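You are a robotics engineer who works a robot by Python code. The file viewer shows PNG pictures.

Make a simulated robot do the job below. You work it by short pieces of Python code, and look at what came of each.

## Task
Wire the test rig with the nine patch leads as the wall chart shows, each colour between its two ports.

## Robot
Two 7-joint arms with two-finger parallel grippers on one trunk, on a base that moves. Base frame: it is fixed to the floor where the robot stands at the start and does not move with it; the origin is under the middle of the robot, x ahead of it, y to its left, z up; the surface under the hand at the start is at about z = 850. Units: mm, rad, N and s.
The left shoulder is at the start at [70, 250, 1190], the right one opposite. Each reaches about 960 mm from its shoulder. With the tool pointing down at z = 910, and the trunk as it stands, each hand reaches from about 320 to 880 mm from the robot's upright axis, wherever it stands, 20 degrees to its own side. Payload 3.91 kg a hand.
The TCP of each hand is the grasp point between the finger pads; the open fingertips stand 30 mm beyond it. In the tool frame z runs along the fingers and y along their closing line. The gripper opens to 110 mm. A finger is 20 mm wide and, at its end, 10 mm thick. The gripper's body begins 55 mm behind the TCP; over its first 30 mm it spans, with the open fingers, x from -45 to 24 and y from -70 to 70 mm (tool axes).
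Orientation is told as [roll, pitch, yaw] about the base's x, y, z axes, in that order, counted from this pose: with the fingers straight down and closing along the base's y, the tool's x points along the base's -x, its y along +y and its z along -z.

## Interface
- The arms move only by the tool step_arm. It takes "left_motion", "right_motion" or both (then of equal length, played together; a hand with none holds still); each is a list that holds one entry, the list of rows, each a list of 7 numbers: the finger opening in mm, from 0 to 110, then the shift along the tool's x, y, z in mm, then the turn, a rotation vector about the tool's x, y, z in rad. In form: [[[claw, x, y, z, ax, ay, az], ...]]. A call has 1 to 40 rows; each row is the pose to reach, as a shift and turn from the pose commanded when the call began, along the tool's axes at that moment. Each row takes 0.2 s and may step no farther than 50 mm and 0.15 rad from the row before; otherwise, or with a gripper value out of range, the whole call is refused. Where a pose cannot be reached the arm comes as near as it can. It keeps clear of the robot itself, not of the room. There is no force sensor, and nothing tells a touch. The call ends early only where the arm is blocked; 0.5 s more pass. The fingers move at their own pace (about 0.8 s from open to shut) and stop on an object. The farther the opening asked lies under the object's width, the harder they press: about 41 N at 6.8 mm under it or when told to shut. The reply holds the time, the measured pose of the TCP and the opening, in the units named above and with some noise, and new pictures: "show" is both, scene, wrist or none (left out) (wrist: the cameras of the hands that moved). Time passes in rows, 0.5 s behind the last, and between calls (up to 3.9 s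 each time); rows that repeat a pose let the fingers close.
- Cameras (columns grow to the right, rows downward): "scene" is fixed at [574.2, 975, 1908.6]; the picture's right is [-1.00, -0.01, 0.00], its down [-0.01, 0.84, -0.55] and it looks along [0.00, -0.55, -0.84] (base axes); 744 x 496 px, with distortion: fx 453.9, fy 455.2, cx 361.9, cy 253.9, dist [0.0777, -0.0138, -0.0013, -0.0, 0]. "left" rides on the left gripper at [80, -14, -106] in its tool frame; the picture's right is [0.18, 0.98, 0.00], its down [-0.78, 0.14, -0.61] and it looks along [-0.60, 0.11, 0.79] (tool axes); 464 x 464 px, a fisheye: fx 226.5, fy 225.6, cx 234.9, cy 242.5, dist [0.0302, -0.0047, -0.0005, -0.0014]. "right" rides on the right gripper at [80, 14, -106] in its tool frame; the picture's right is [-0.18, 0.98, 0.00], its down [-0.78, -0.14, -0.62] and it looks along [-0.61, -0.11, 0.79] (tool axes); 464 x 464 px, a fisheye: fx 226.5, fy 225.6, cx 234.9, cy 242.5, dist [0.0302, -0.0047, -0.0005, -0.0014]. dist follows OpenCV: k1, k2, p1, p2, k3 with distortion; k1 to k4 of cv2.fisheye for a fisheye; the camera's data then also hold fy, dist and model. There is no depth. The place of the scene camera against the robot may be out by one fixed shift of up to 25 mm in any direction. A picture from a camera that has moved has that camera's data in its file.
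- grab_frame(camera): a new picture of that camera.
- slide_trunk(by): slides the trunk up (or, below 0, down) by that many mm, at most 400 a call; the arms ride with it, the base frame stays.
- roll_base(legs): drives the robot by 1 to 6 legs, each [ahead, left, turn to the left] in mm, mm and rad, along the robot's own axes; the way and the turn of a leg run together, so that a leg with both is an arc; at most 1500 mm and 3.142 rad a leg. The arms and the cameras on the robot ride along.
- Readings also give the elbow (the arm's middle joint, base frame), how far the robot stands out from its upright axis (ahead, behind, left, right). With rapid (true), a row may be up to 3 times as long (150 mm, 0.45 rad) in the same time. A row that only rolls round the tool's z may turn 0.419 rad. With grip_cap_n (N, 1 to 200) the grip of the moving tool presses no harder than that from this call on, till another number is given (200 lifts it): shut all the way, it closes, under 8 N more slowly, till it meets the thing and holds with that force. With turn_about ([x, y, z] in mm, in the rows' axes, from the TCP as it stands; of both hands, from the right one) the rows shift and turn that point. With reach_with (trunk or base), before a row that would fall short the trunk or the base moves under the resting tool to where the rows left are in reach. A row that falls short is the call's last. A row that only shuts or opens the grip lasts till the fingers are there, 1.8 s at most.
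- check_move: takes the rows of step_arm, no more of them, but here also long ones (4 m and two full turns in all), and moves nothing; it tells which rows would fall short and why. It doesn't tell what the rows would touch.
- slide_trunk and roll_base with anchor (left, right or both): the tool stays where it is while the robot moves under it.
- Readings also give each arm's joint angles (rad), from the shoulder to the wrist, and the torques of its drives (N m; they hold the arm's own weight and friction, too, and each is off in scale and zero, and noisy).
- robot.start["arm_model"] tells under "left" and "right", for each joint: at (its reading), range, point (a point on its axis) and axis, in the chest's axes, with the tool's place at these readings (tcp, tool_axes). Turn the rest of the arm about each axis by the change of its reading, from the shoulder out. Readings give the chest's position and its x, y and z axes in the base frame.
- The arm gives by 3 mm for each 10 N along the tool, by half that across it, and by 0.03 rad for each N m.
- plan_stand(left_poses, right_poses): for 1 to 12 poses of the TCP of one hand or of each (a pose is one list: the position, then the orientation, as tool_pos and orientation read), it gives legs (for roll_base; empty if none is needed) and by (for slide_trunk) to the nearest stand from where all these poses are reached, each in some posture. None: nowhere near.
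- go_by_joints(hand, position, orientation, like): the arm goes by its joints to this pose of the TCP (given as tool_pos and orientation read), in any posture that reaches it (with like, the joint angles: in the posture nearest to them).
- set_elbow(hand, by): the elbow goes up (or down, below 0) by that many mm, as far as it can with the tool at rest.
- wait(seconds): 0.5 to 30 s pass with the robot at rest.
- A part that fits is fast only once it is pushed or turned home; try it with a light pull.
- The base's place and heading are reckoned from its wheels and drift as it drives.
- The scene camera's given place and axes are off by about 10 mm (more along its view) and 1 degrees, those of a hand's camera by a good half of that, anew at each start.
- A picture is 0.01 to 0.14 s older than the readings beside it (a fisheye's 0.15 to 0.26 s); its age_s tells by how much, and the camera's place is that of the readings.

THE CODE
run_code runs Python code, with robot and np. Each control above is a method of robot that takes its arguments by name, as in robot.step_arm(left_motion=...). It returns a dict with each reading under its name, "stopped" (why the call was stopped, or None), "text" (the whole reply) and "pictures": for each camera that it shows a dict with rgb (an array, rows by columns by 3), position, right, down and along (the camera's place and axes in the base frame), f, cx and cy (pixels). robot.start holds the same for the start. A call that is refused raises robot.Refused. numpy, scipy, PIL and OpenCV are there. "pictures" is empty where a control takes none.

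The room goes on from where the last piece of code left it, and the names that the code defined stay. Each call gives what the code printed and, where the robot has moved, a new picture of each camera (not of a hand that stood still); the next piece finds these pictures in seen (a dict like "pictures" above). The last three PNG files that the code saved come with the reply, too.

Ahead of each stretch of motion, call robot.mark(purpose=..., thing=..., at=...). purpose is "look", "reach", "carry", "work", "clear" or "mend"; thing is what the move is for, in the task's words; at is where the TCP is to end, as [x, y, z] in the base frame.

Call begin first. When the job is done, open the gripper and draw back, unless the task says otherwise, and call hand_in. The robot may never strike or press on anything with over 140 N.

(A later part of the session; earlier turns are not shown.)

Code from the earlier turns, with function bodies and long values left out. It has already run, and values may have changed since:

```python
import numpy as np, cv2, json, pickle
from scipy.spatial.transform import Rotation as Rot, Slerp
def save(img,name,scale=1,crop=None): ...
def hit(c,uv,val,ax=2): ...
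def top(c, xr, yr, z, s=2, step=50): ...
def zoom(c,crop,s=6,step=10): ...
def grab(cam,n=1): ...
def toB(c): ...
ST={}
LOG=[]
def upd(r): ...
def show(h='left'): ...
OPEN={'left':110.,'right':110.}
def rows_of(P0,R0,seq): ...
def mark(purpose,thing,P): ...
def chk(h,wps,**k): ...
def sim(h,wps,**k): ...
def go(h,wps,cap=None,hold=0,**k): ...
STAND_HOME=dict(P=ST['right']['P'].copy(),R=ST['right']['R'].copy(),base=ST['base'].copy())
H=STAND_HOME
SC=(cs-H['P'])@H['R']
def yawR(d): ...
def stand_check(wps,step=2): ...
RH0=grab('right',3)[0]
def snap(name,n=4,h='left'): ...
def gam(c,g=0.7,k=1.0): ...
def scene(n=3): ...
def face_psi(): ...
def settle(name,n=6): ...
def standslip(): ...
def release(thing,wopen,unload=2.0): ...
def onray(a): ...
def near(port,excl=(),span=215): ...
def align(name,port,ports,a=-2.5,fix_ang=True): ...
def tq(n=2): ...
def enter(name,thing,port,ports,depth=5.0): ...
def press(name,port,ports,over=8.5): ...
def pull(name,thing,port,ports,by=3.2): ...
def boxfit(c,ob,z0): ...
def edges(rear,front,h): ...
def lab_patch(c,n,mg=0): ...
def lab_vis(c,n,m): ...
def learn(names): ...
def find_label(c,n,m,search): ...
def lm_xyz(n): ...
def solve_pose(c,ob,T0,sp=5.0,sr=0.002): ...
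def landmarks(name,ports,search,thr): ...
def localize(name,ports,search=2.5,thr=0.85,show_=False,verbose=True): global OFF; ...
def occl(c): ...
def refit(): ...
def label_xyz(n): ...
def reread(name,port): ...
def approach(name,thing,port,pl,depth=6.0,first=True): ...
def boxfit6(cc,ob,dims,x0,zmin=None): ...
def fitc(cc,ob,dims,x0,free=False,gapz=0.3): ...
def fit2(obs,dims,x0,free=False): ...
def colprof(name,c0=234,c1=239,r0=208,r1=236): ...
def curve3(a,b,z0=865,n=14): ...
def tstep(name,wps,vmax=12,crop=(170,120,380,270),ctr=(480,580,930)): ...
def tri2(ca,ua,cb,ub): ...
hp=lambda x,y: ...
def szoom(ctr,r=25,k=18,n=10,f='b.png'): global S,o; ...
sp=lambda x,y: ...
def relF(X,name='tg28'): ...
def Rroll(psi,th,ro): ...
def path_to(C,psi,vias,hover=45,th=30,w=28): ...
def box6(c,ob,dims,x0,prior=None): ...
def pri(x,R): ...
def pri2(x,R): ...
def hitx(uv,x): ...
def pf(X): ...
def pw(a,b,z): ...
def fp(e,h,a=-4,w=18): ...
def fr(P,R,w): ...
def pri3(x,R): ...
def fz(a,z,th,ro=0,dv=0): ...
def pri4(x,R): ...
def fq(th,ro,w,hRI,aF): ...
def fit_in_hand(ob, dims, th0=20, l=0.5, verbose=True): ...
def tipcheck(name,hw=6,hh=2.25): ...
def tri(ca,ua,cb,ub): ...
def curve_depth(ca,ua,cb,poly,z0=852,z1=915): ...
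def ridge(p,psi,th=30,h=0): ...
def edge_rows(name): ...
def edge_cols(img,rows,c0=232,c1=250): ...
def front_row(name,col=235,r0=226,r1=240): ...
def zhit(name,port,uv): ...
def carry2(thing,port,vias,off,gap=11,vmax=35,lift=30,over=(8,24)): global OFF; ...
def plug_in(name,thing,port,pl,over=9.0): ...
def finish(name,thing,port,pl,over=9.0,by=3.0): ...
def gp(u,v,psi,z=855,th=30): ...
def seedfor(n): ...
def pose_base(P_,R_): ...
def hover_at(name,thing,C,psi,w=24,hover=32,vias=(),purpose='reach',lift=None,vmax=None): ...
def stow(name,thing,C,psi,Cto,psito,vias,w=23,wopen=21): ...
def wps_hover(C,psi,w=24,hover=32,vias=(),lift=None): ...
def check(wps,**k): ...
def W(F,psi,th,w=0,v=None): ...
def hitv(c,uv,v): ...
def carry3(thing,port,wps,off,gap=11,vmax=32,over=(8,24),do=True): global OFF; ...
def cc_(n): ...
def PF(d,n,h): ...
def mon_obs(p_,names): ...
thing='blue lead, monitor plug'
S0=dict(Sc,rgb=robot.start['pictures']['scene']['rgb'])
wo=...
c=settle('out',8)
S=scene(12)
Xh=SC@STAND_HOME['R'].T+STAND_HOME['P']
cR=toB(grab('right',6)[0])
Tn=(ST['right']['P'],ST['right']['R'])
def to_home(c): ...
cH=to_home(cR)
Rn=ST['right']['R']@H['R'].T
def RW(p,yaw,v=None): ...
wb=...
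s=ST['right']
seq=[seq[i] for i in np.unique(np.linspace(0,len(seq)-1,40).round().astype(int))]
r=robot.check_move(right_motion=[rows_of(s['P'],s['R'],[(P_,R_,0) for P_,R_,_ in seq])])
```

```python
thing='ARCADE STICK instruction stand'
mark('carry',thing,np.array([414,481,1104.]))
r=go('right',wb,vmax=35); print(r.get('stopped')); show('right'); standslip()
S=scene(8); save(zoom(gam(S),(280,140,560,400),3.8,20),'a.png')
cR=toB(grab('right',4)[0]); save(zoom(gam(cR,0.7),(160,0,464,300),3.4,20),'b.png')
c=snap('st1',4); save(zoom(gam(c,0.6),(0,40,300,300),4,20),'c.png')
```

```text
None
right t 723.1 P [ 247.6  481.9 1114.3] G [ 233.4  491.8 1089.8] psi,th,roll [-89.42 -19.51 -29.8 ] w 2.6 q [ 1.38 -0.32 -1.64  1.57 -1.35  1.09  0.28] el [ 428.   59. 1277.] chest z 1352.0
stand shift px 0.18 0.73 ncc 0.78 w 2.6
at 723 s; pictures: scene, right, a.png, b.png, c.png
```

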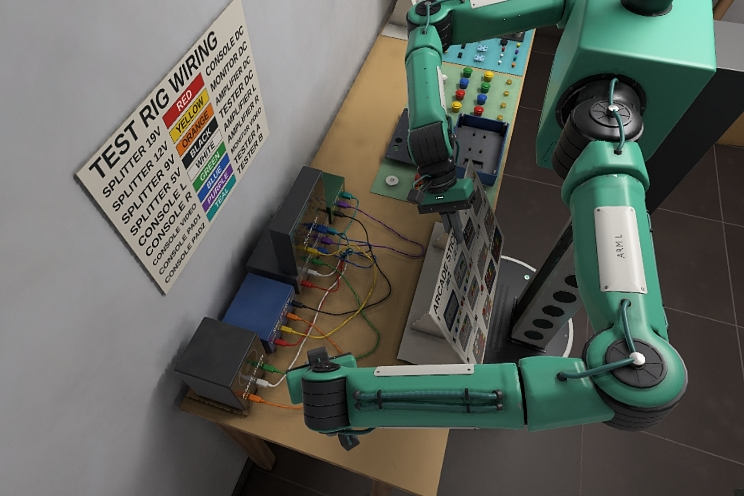

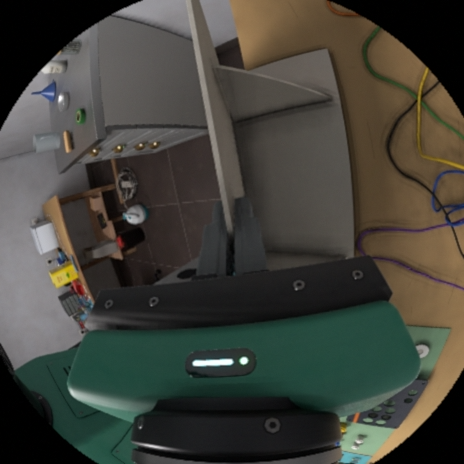

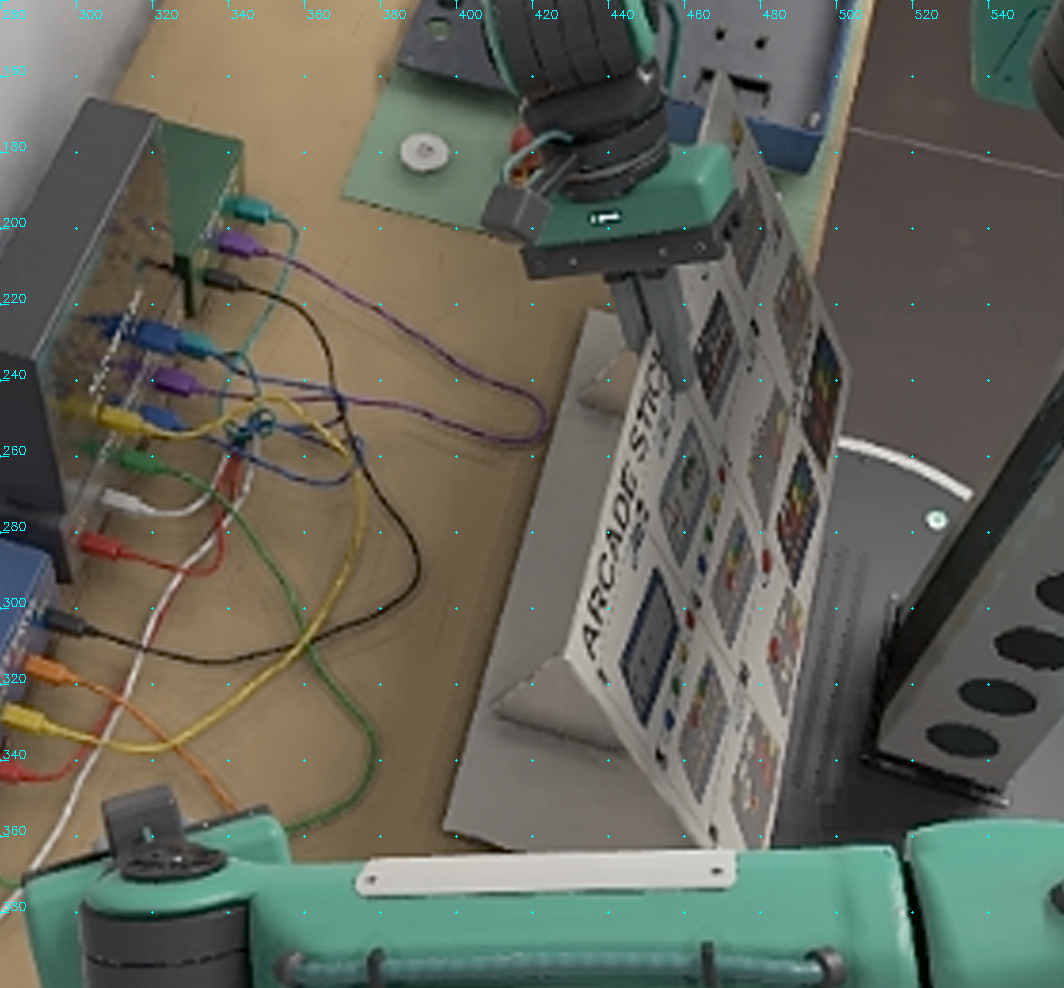

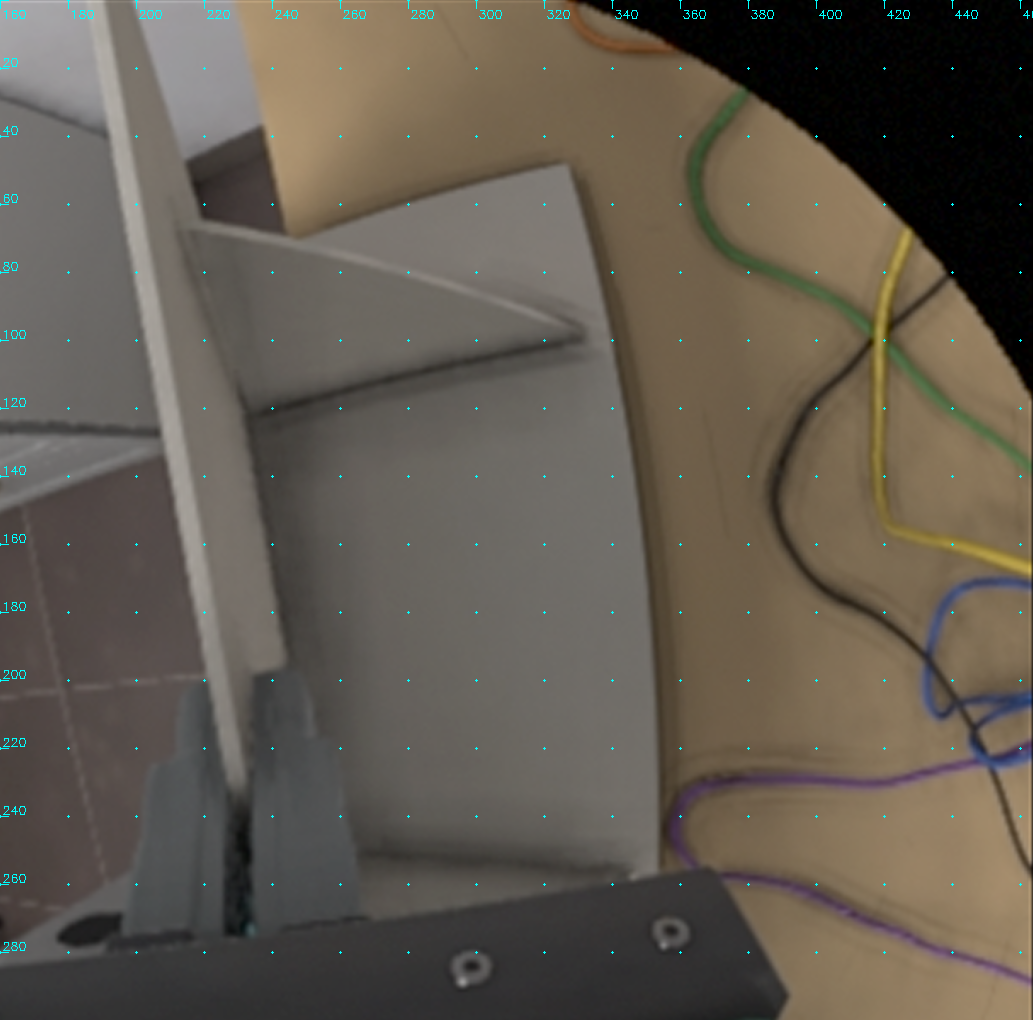

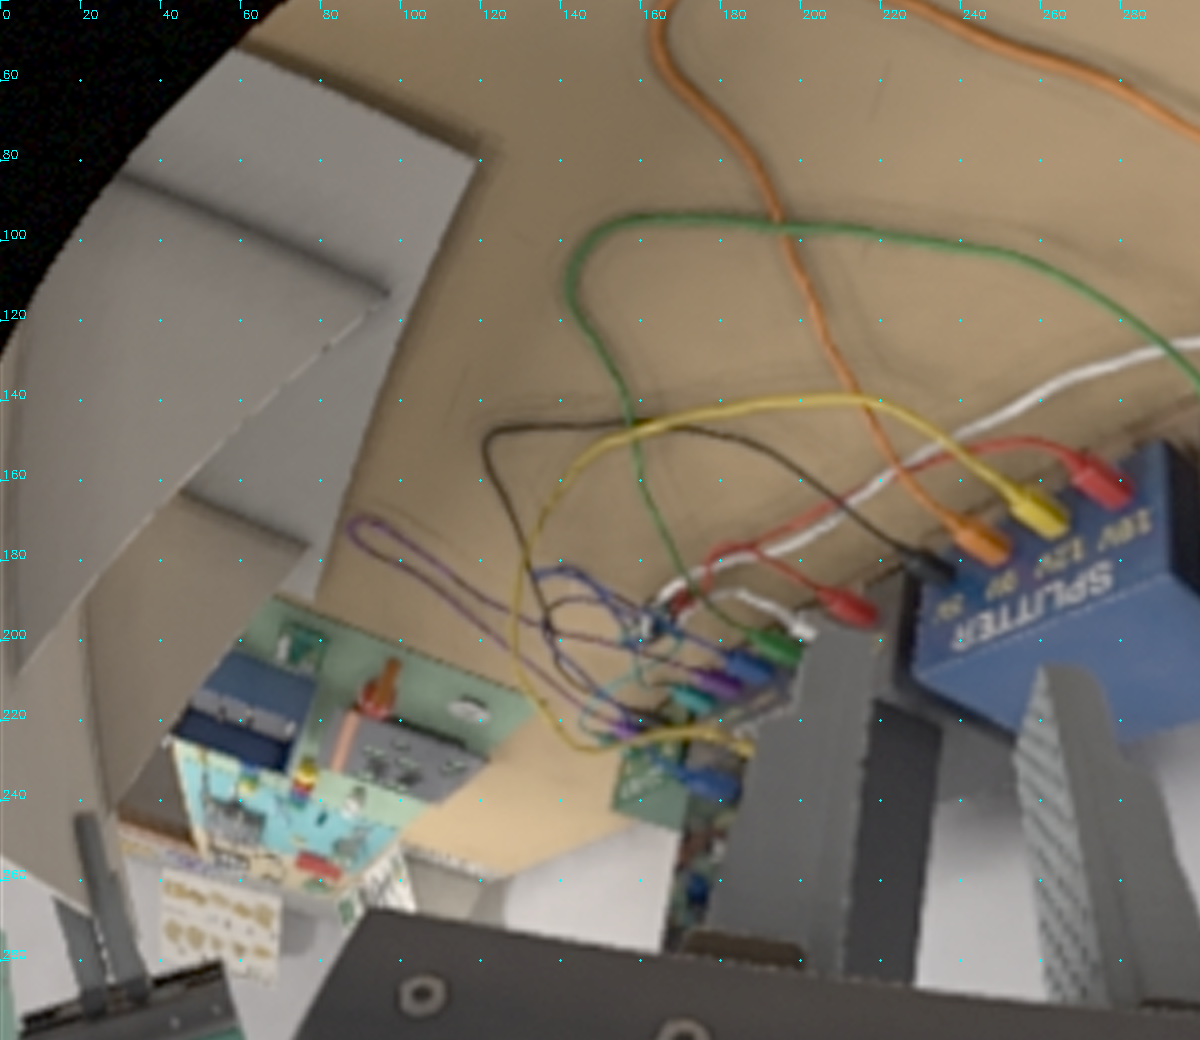

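```python
def rpose(n=8):
    Ps=[];Ts=[]
    for i in range(n):
        r=robot.grab_frame(camera='right'); c=toB(r['pictures']['right']); Ps.append(c['position'])
        if 'right_joint torques' in r: Ts.append(r['right_joint torques'])
    return np.mean(Ps,0),np.std(Ps,0),(np.mean(Ts,0) if Ts else None),c,r
Pm,sd,Tq,c,r=rpose(); print(Pm.round(2),sd.round(2),Tq,[k for k in r if k not in('text','pictures')])
print('TCP from camera',(Pm-ST['right']['R']@np.array([80,14,-106.])).round(2), ST['right']['P'], Rot.from_matrix(ST['right']['R']@H['R'].T).as_rotvec().round(4))
print(RH0['position'] if 'position' in RH0 else RH0.keys())
save(np.hstack([np.array(zoom(gam(RH0,0.7),(200,30,380,290),3,20)),np.array(zoom(gam(cR,0.7),(200,30,380,290),3,20))]),'a.png')
```

```text
[ 322.76  522.16 1216.  ] [0. 0. 0.] None ['stopped', 'taken']
TCP from camera [ 248.08  481.39 1113.07] [ 247.55005128  481.88431403 1114.3       ] [-0.0054 -0.002   0.0011]
[  46.8 -676.6 1495.9]
at 723 s; pictures: a.png
```

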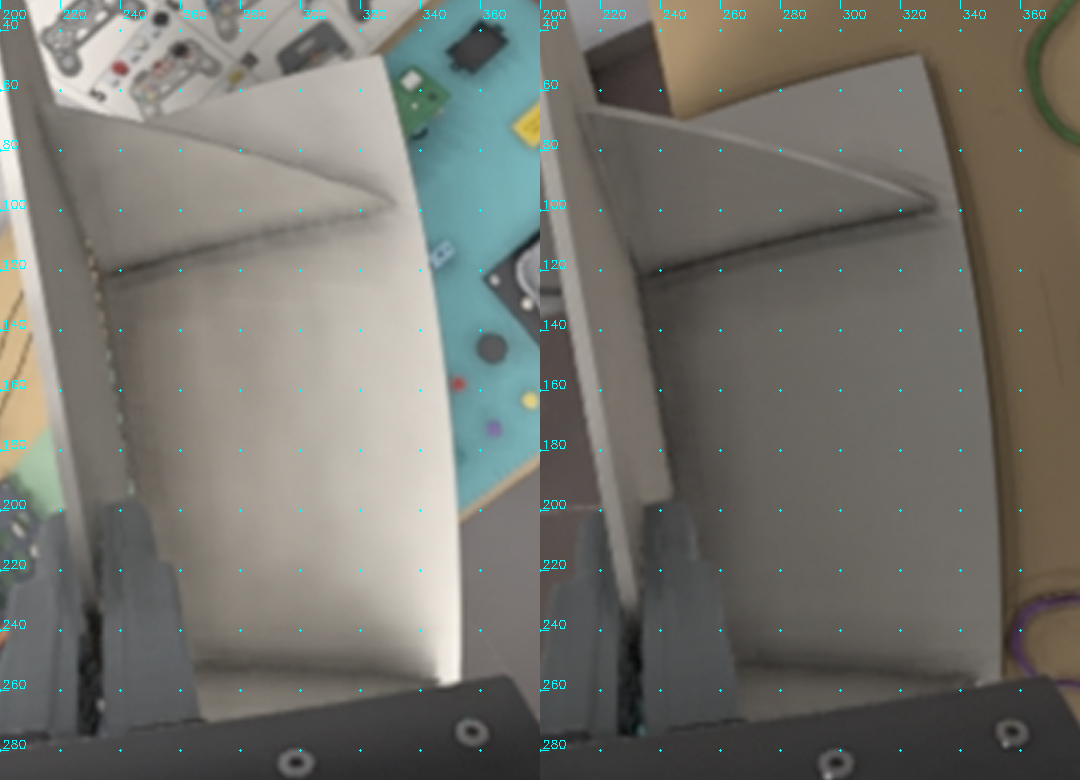

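```python
def rsteps(ds,R=None,w=0):
    s=ST['right']; seq=[(s['P']+np.array(d,float),s['R'] if R is None else R,w) for d in ds]
    r=upd(robot.step_arm(right_motion=[rows_of(s['P'],s['R'],seq)])); OPEN['right']=w; return r
def views(tag):
    global S,cR,c
    show('right'); print(LOG[-1]['right_joint torques'])
    S=scene(8); save(zoom(gam(S),(250,170,480,400),4.4,20),'a.png')
    cR=toB(grab('right',4)[0]); save(zoom(gam(cR,0.7),(230,0,464,330),3.2,20),'b.png')
    c=snap(tag,4); save(zoom(gam(c,0.6),(40,40,300,270),4.4,20),'c.png')
print(LOG[-1]['right_joint torques'])
ds=[(0,0,-5),(0,0,-9),(2,0,-11.3),(8,0,-11.6)]+[(x,0,-11.6) for x in (17,27,37,47,55)]
r=rsteps(ds,H['R']); print(r.get('stopped')); views('st2')
```

```text
[19.24, -1.39, 12.18, 5.14, 0.77, -0.76, 0.25]
None
right t 725.3 P [ 300.3  481.6 1103.3] G [ 285.7  491.7 1079.1] psi,th,roll [-88.95 -20.13 -30.82] w 2.6 q [ 1.35 -0.3  -1.62  1.44 -1.3   1.14  0.12] el [ 429.   47. 1267.] chest z 1350.0
[18.99, 1.0, 8.22, 3.44, -0.51, -0.25, 0.13]
at 725 s; pictures: scene, right, a.png, b.png, c.png
```

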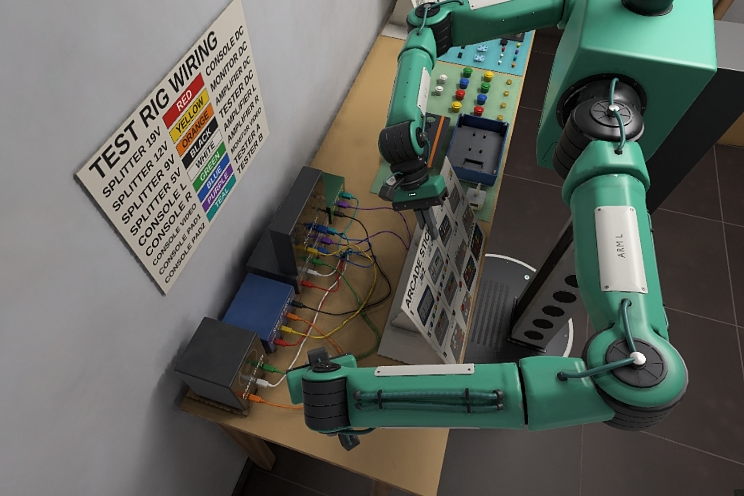

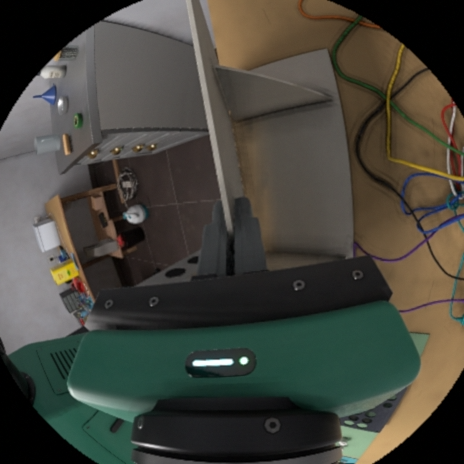

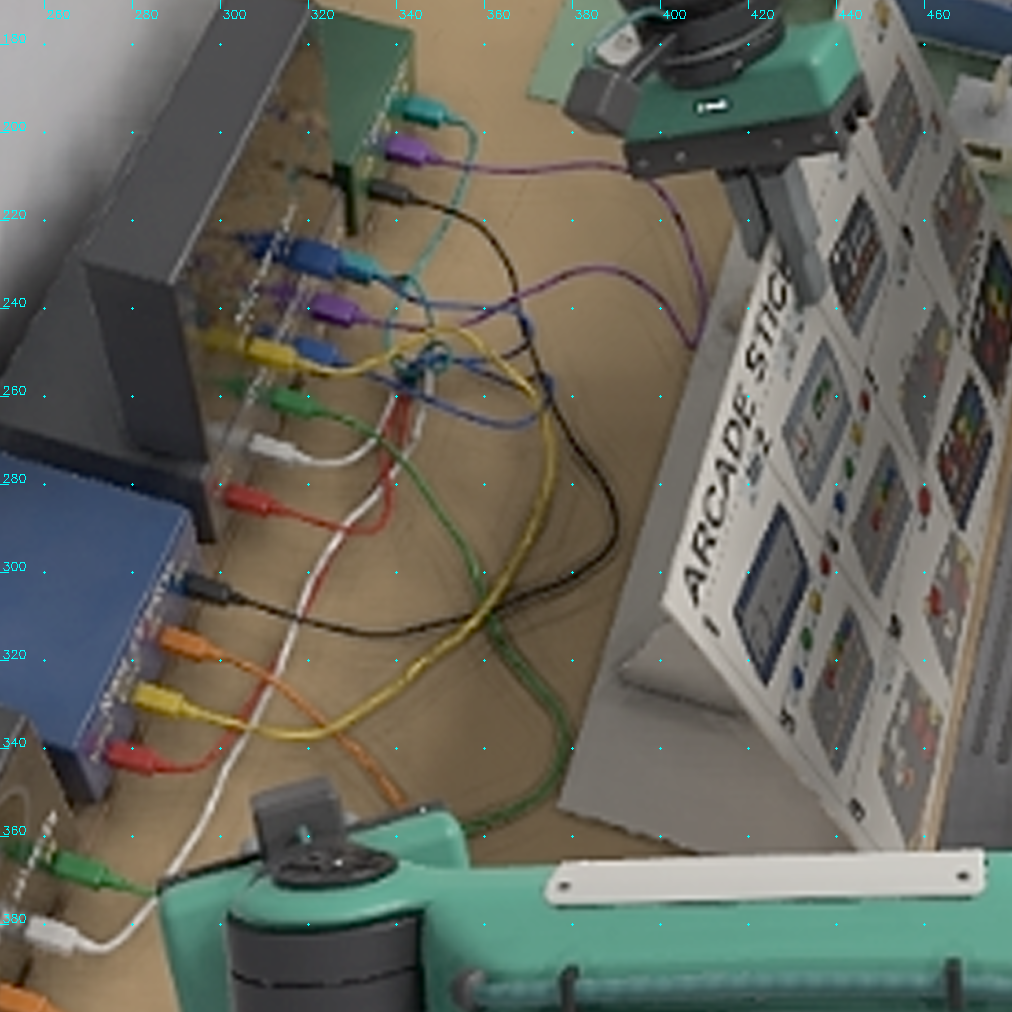

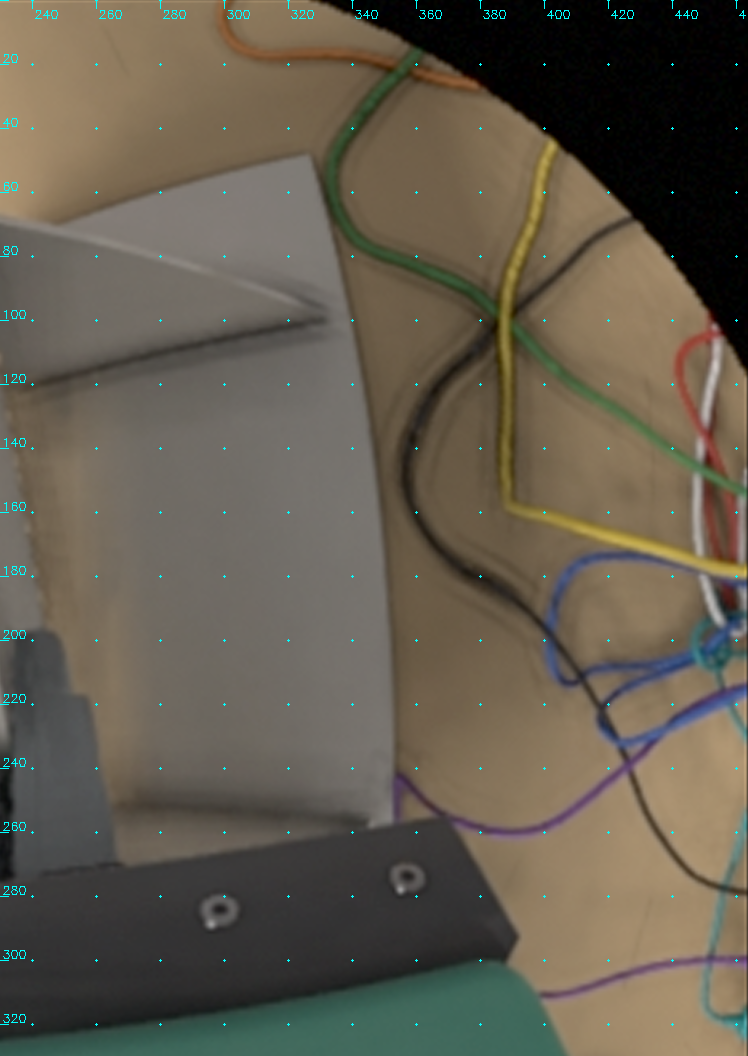

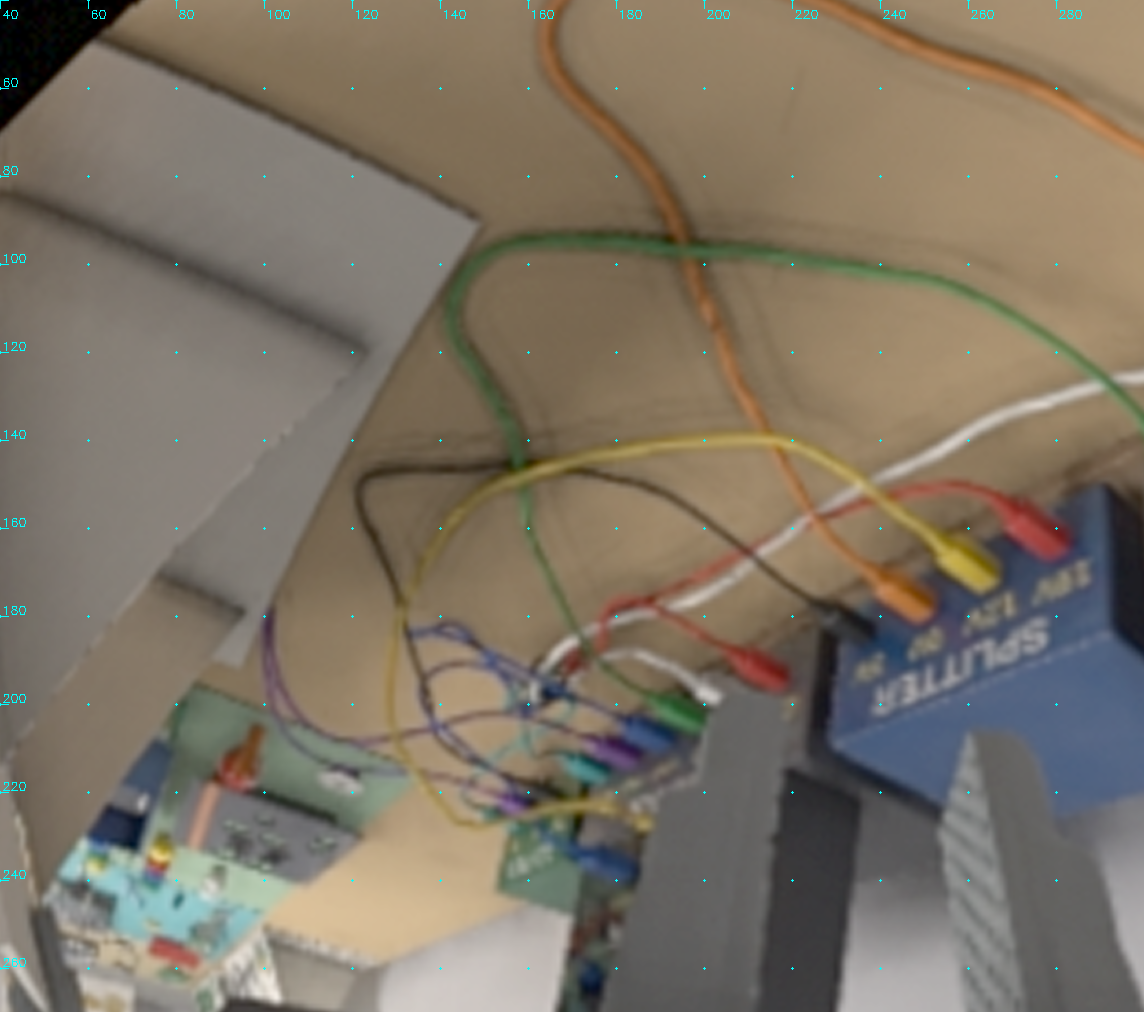

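```python
r=rsteps([(x,0,0.15) for x in (6,15,25,35,45,54,60)]); print(r.get('stopped')); views('st3')
```

```text
None
right t 727.1 P [ 362.3  482.5 1103.3] G [ 347.8  492.6 1079. ] psi,th,roll [-89.11 -20.12 -30.48] w 2.6 q [ 1.35 -0.29 -1.58  1.29 -1.25  1.22 -0.03] el [ 428.   43. 1268.] chest z 1351.0
[21.52, -1.01, 9.83, 3.77, 0.3, -0.38, 0.31]
at 727 s; pictures: scene, right, a.png, b.png, c.png
```

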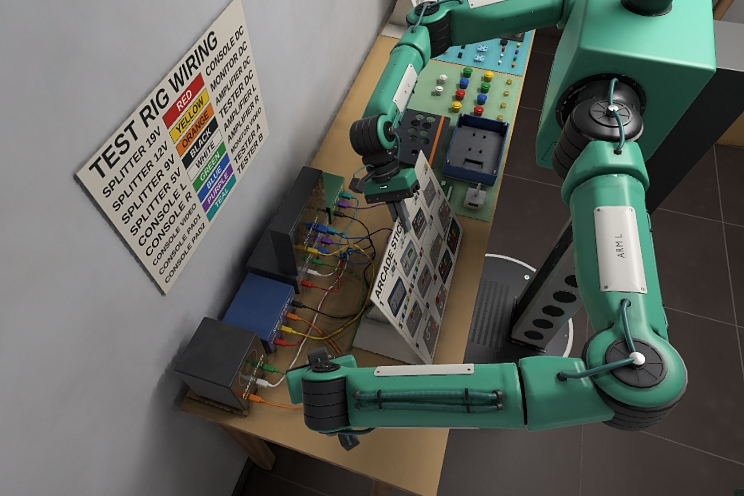

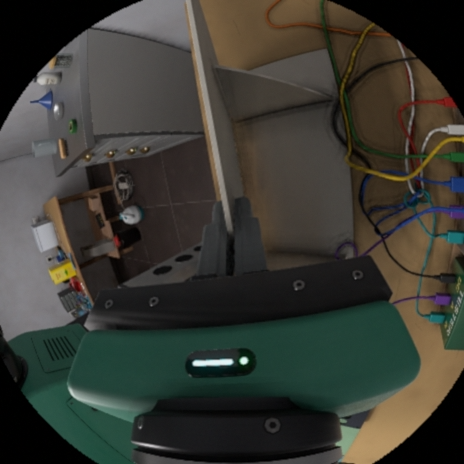

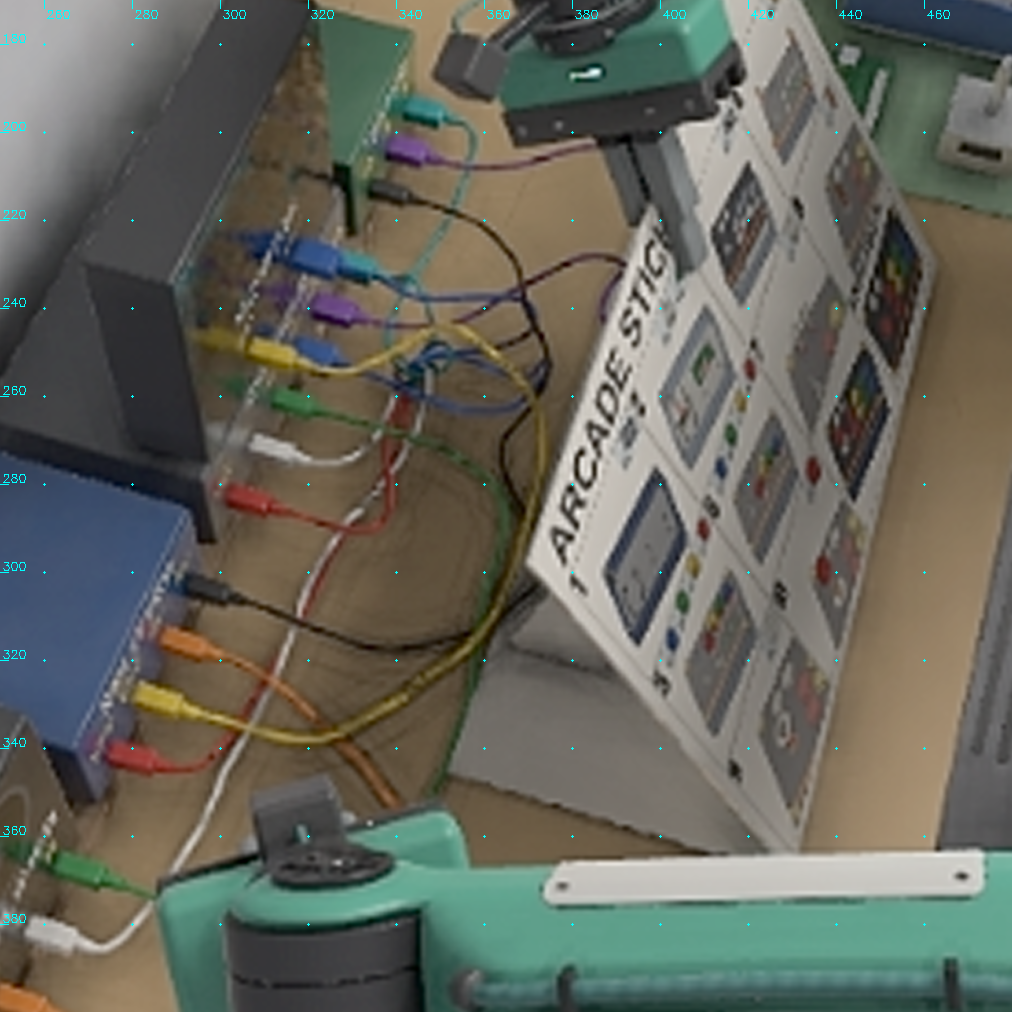

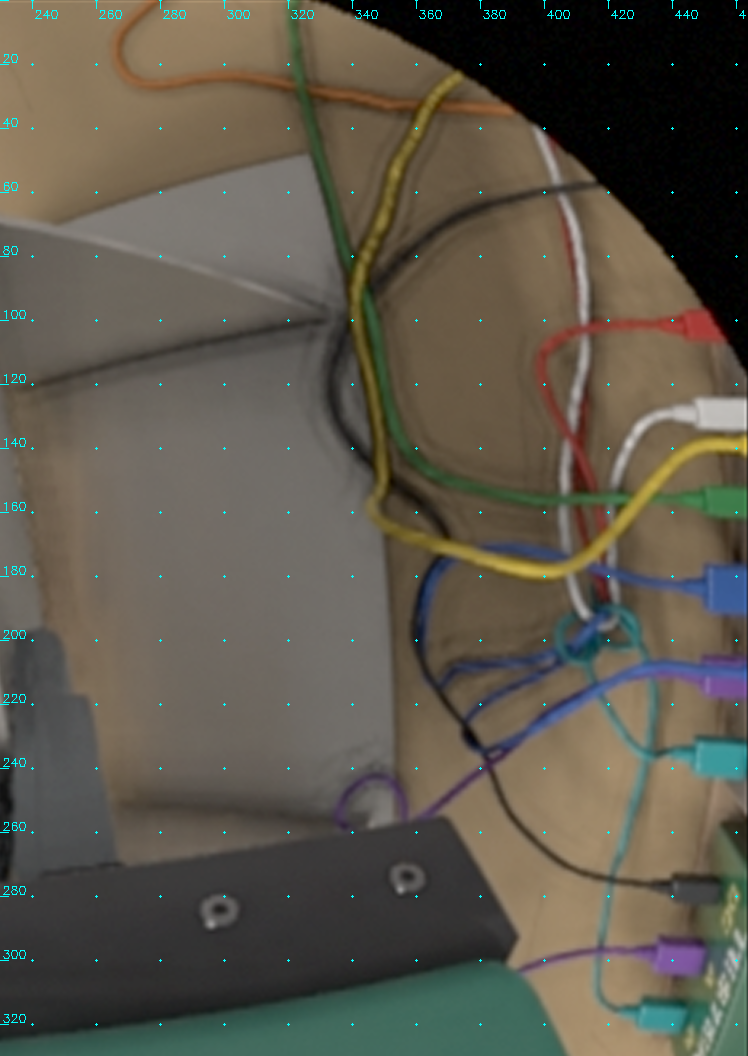

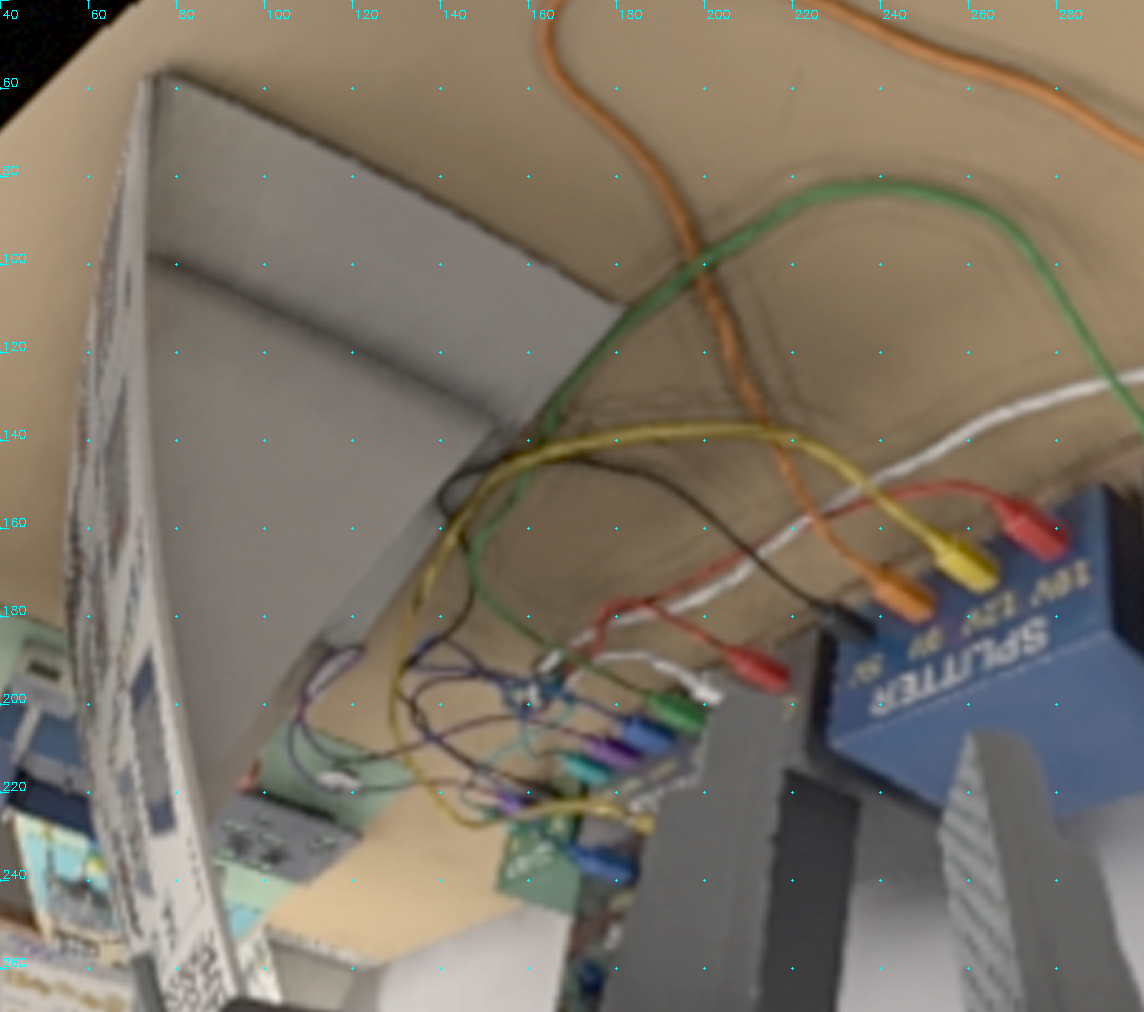

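```python
r=rsteps([(x,0,0.05) for x in (5,13,21,29,35)]); print(r.get('stopped')); views('st4')
```

```text
None
right t 728.5 P [ 396.7  481.3 1102.4] G [ 382.2  491.4 1078.1] psi,th,roll [-88.96 -20.03 -30.39] w 2.6 q [ 1.35 -0.3  -1.57  1.18 -1.23  1.27 -0.12] el [ 428.   50. 1270.] chest z 1351.0
[22.12, -0.15, 9.91, 5.29, 0.53, -0.57, 0.17]
at 729 s; pictures: scene, right, a.png, b.png, c.png
```

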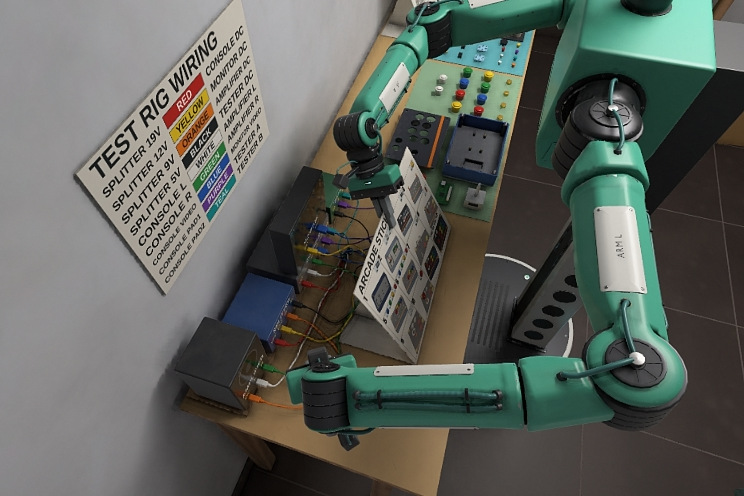

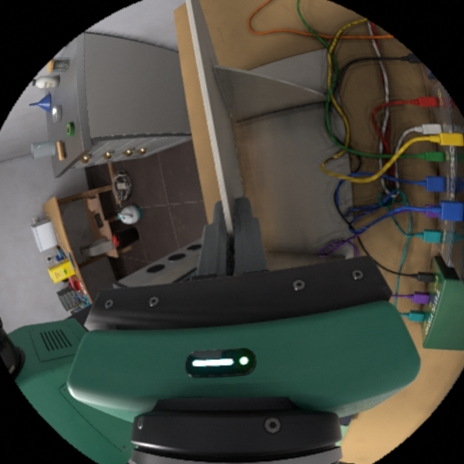

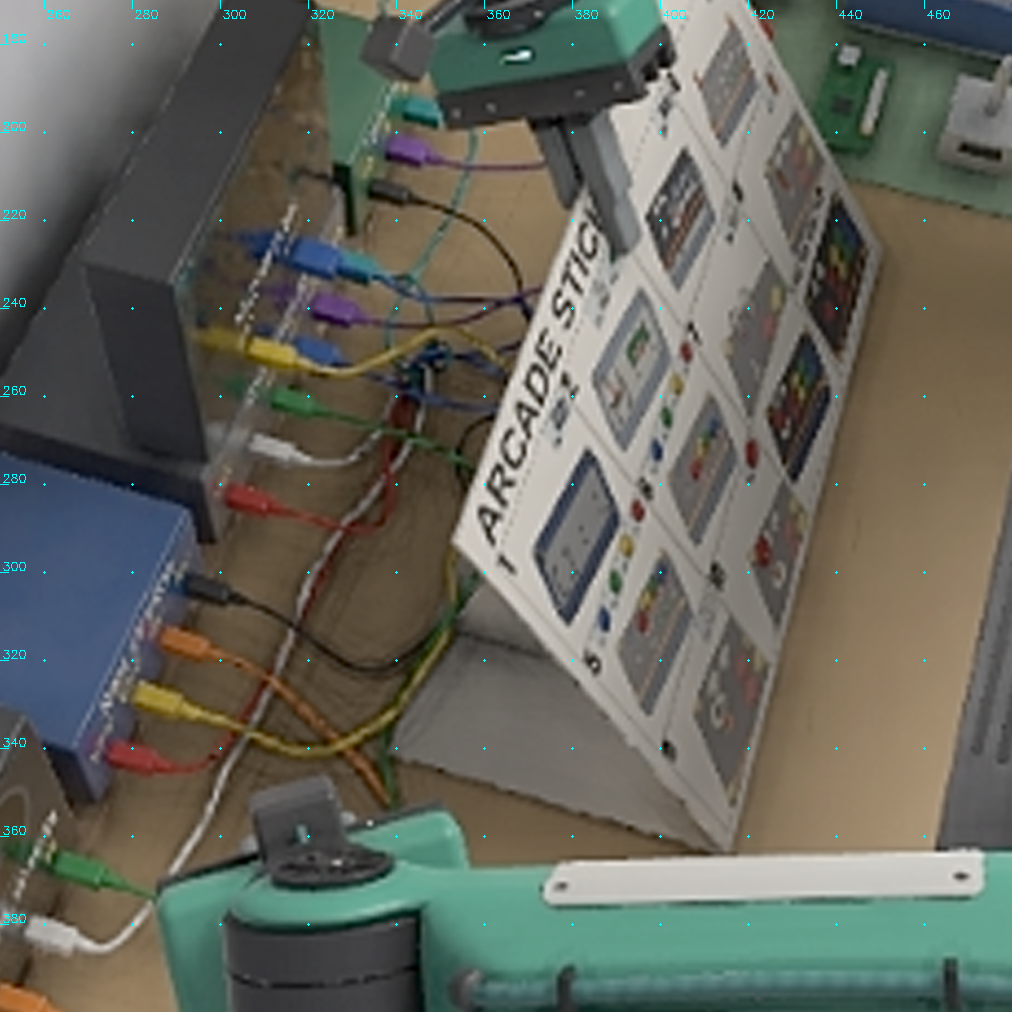

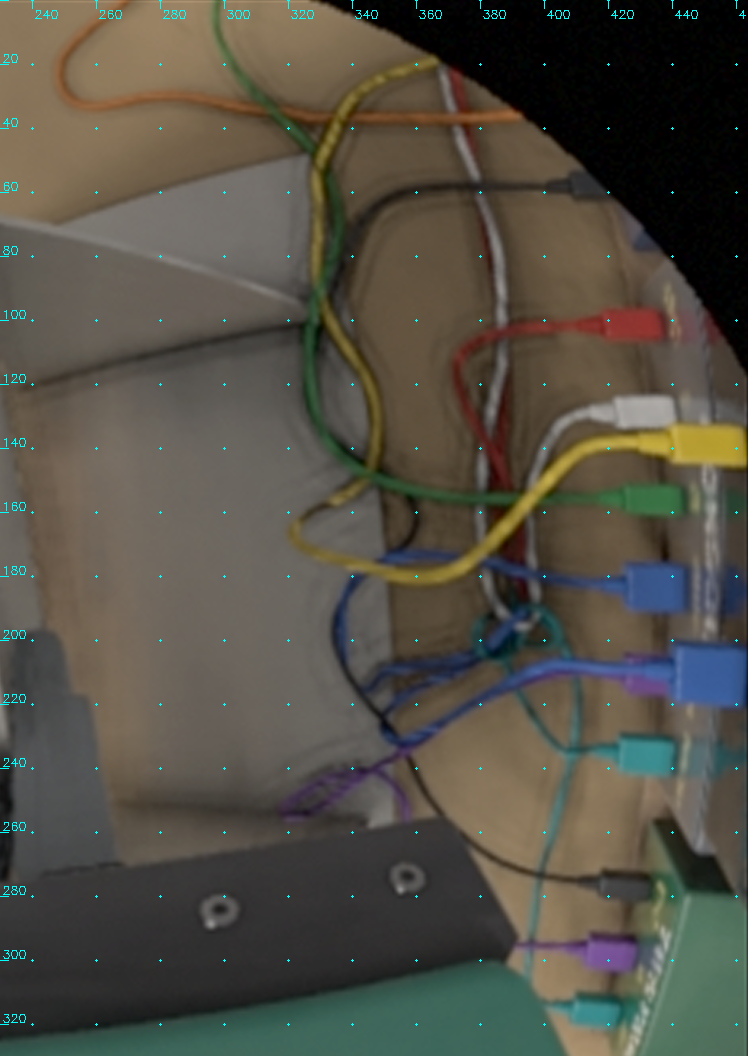

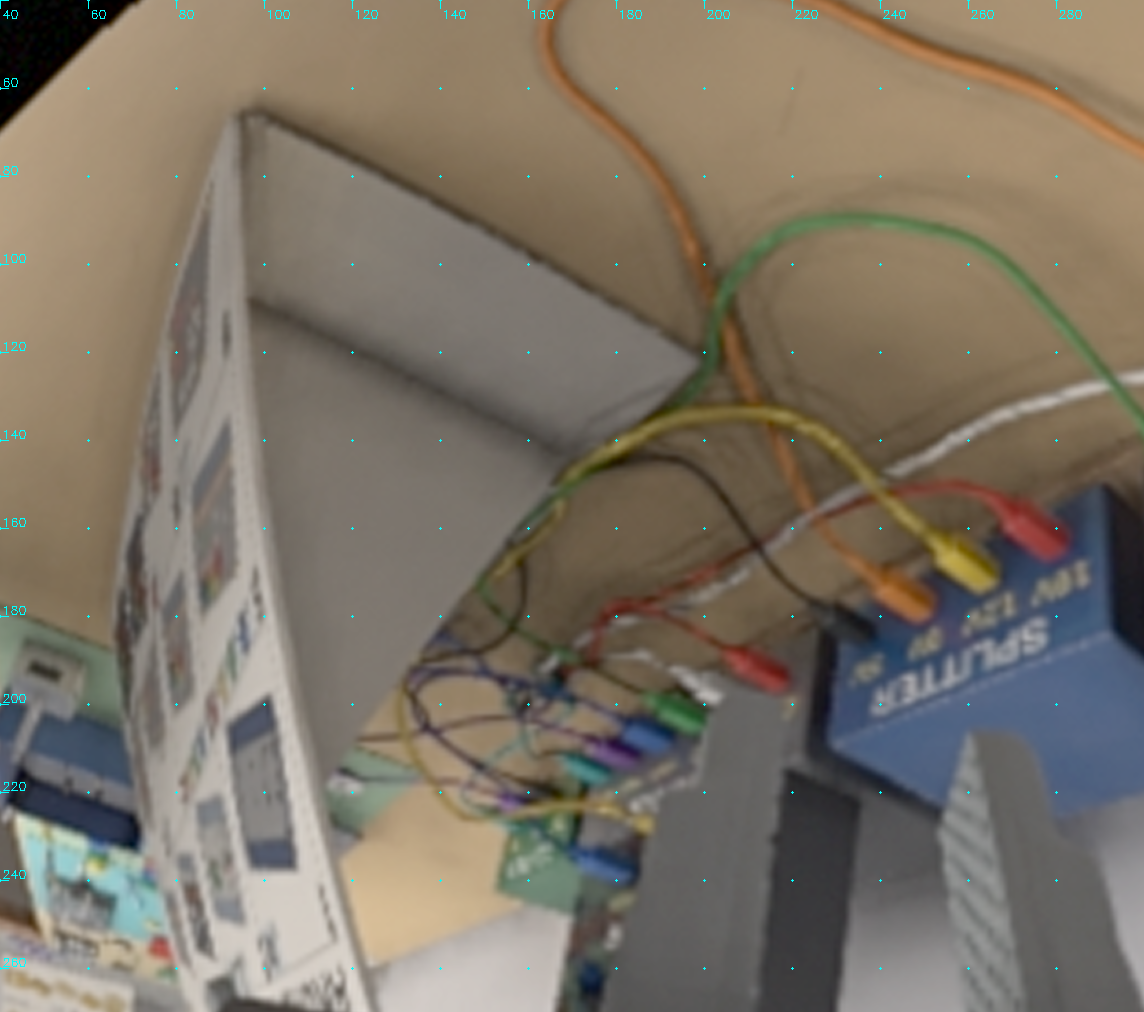

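```python
print('home',hit(S0,[(324.5,284),(384.3,141)],1111).round(0),'now',hit(S,[(353,292.5)],1111).round(0))
r=rsteps([(x,0,0.3) for x in (5,12,19,25,30)]); print(r.get('stopped')); views('st5')
```

```text
home [[ 462.  695. 1111.]
 [ 465.  271. 1111.]] now [[ 403.  695. 1111.]]
None
right t 730.0 P [ 426.8  483.2 1103.2] G [ 412.3  493.2 1079. ] psi,th,roll [-88.96 -20.09 -30.66] w 2.6 q [ 1.35 -0.32 -1.55  1.08 -1.21  1.31 -0.2 ] el [ 427.   56. 1272.] chest z 1351.0
[23.13, -2.18, 9.59, 4.14, 0.4, -0.48, 0.37]
at 730 s; pictures: scene, right, a.png, b.png, c.png
```

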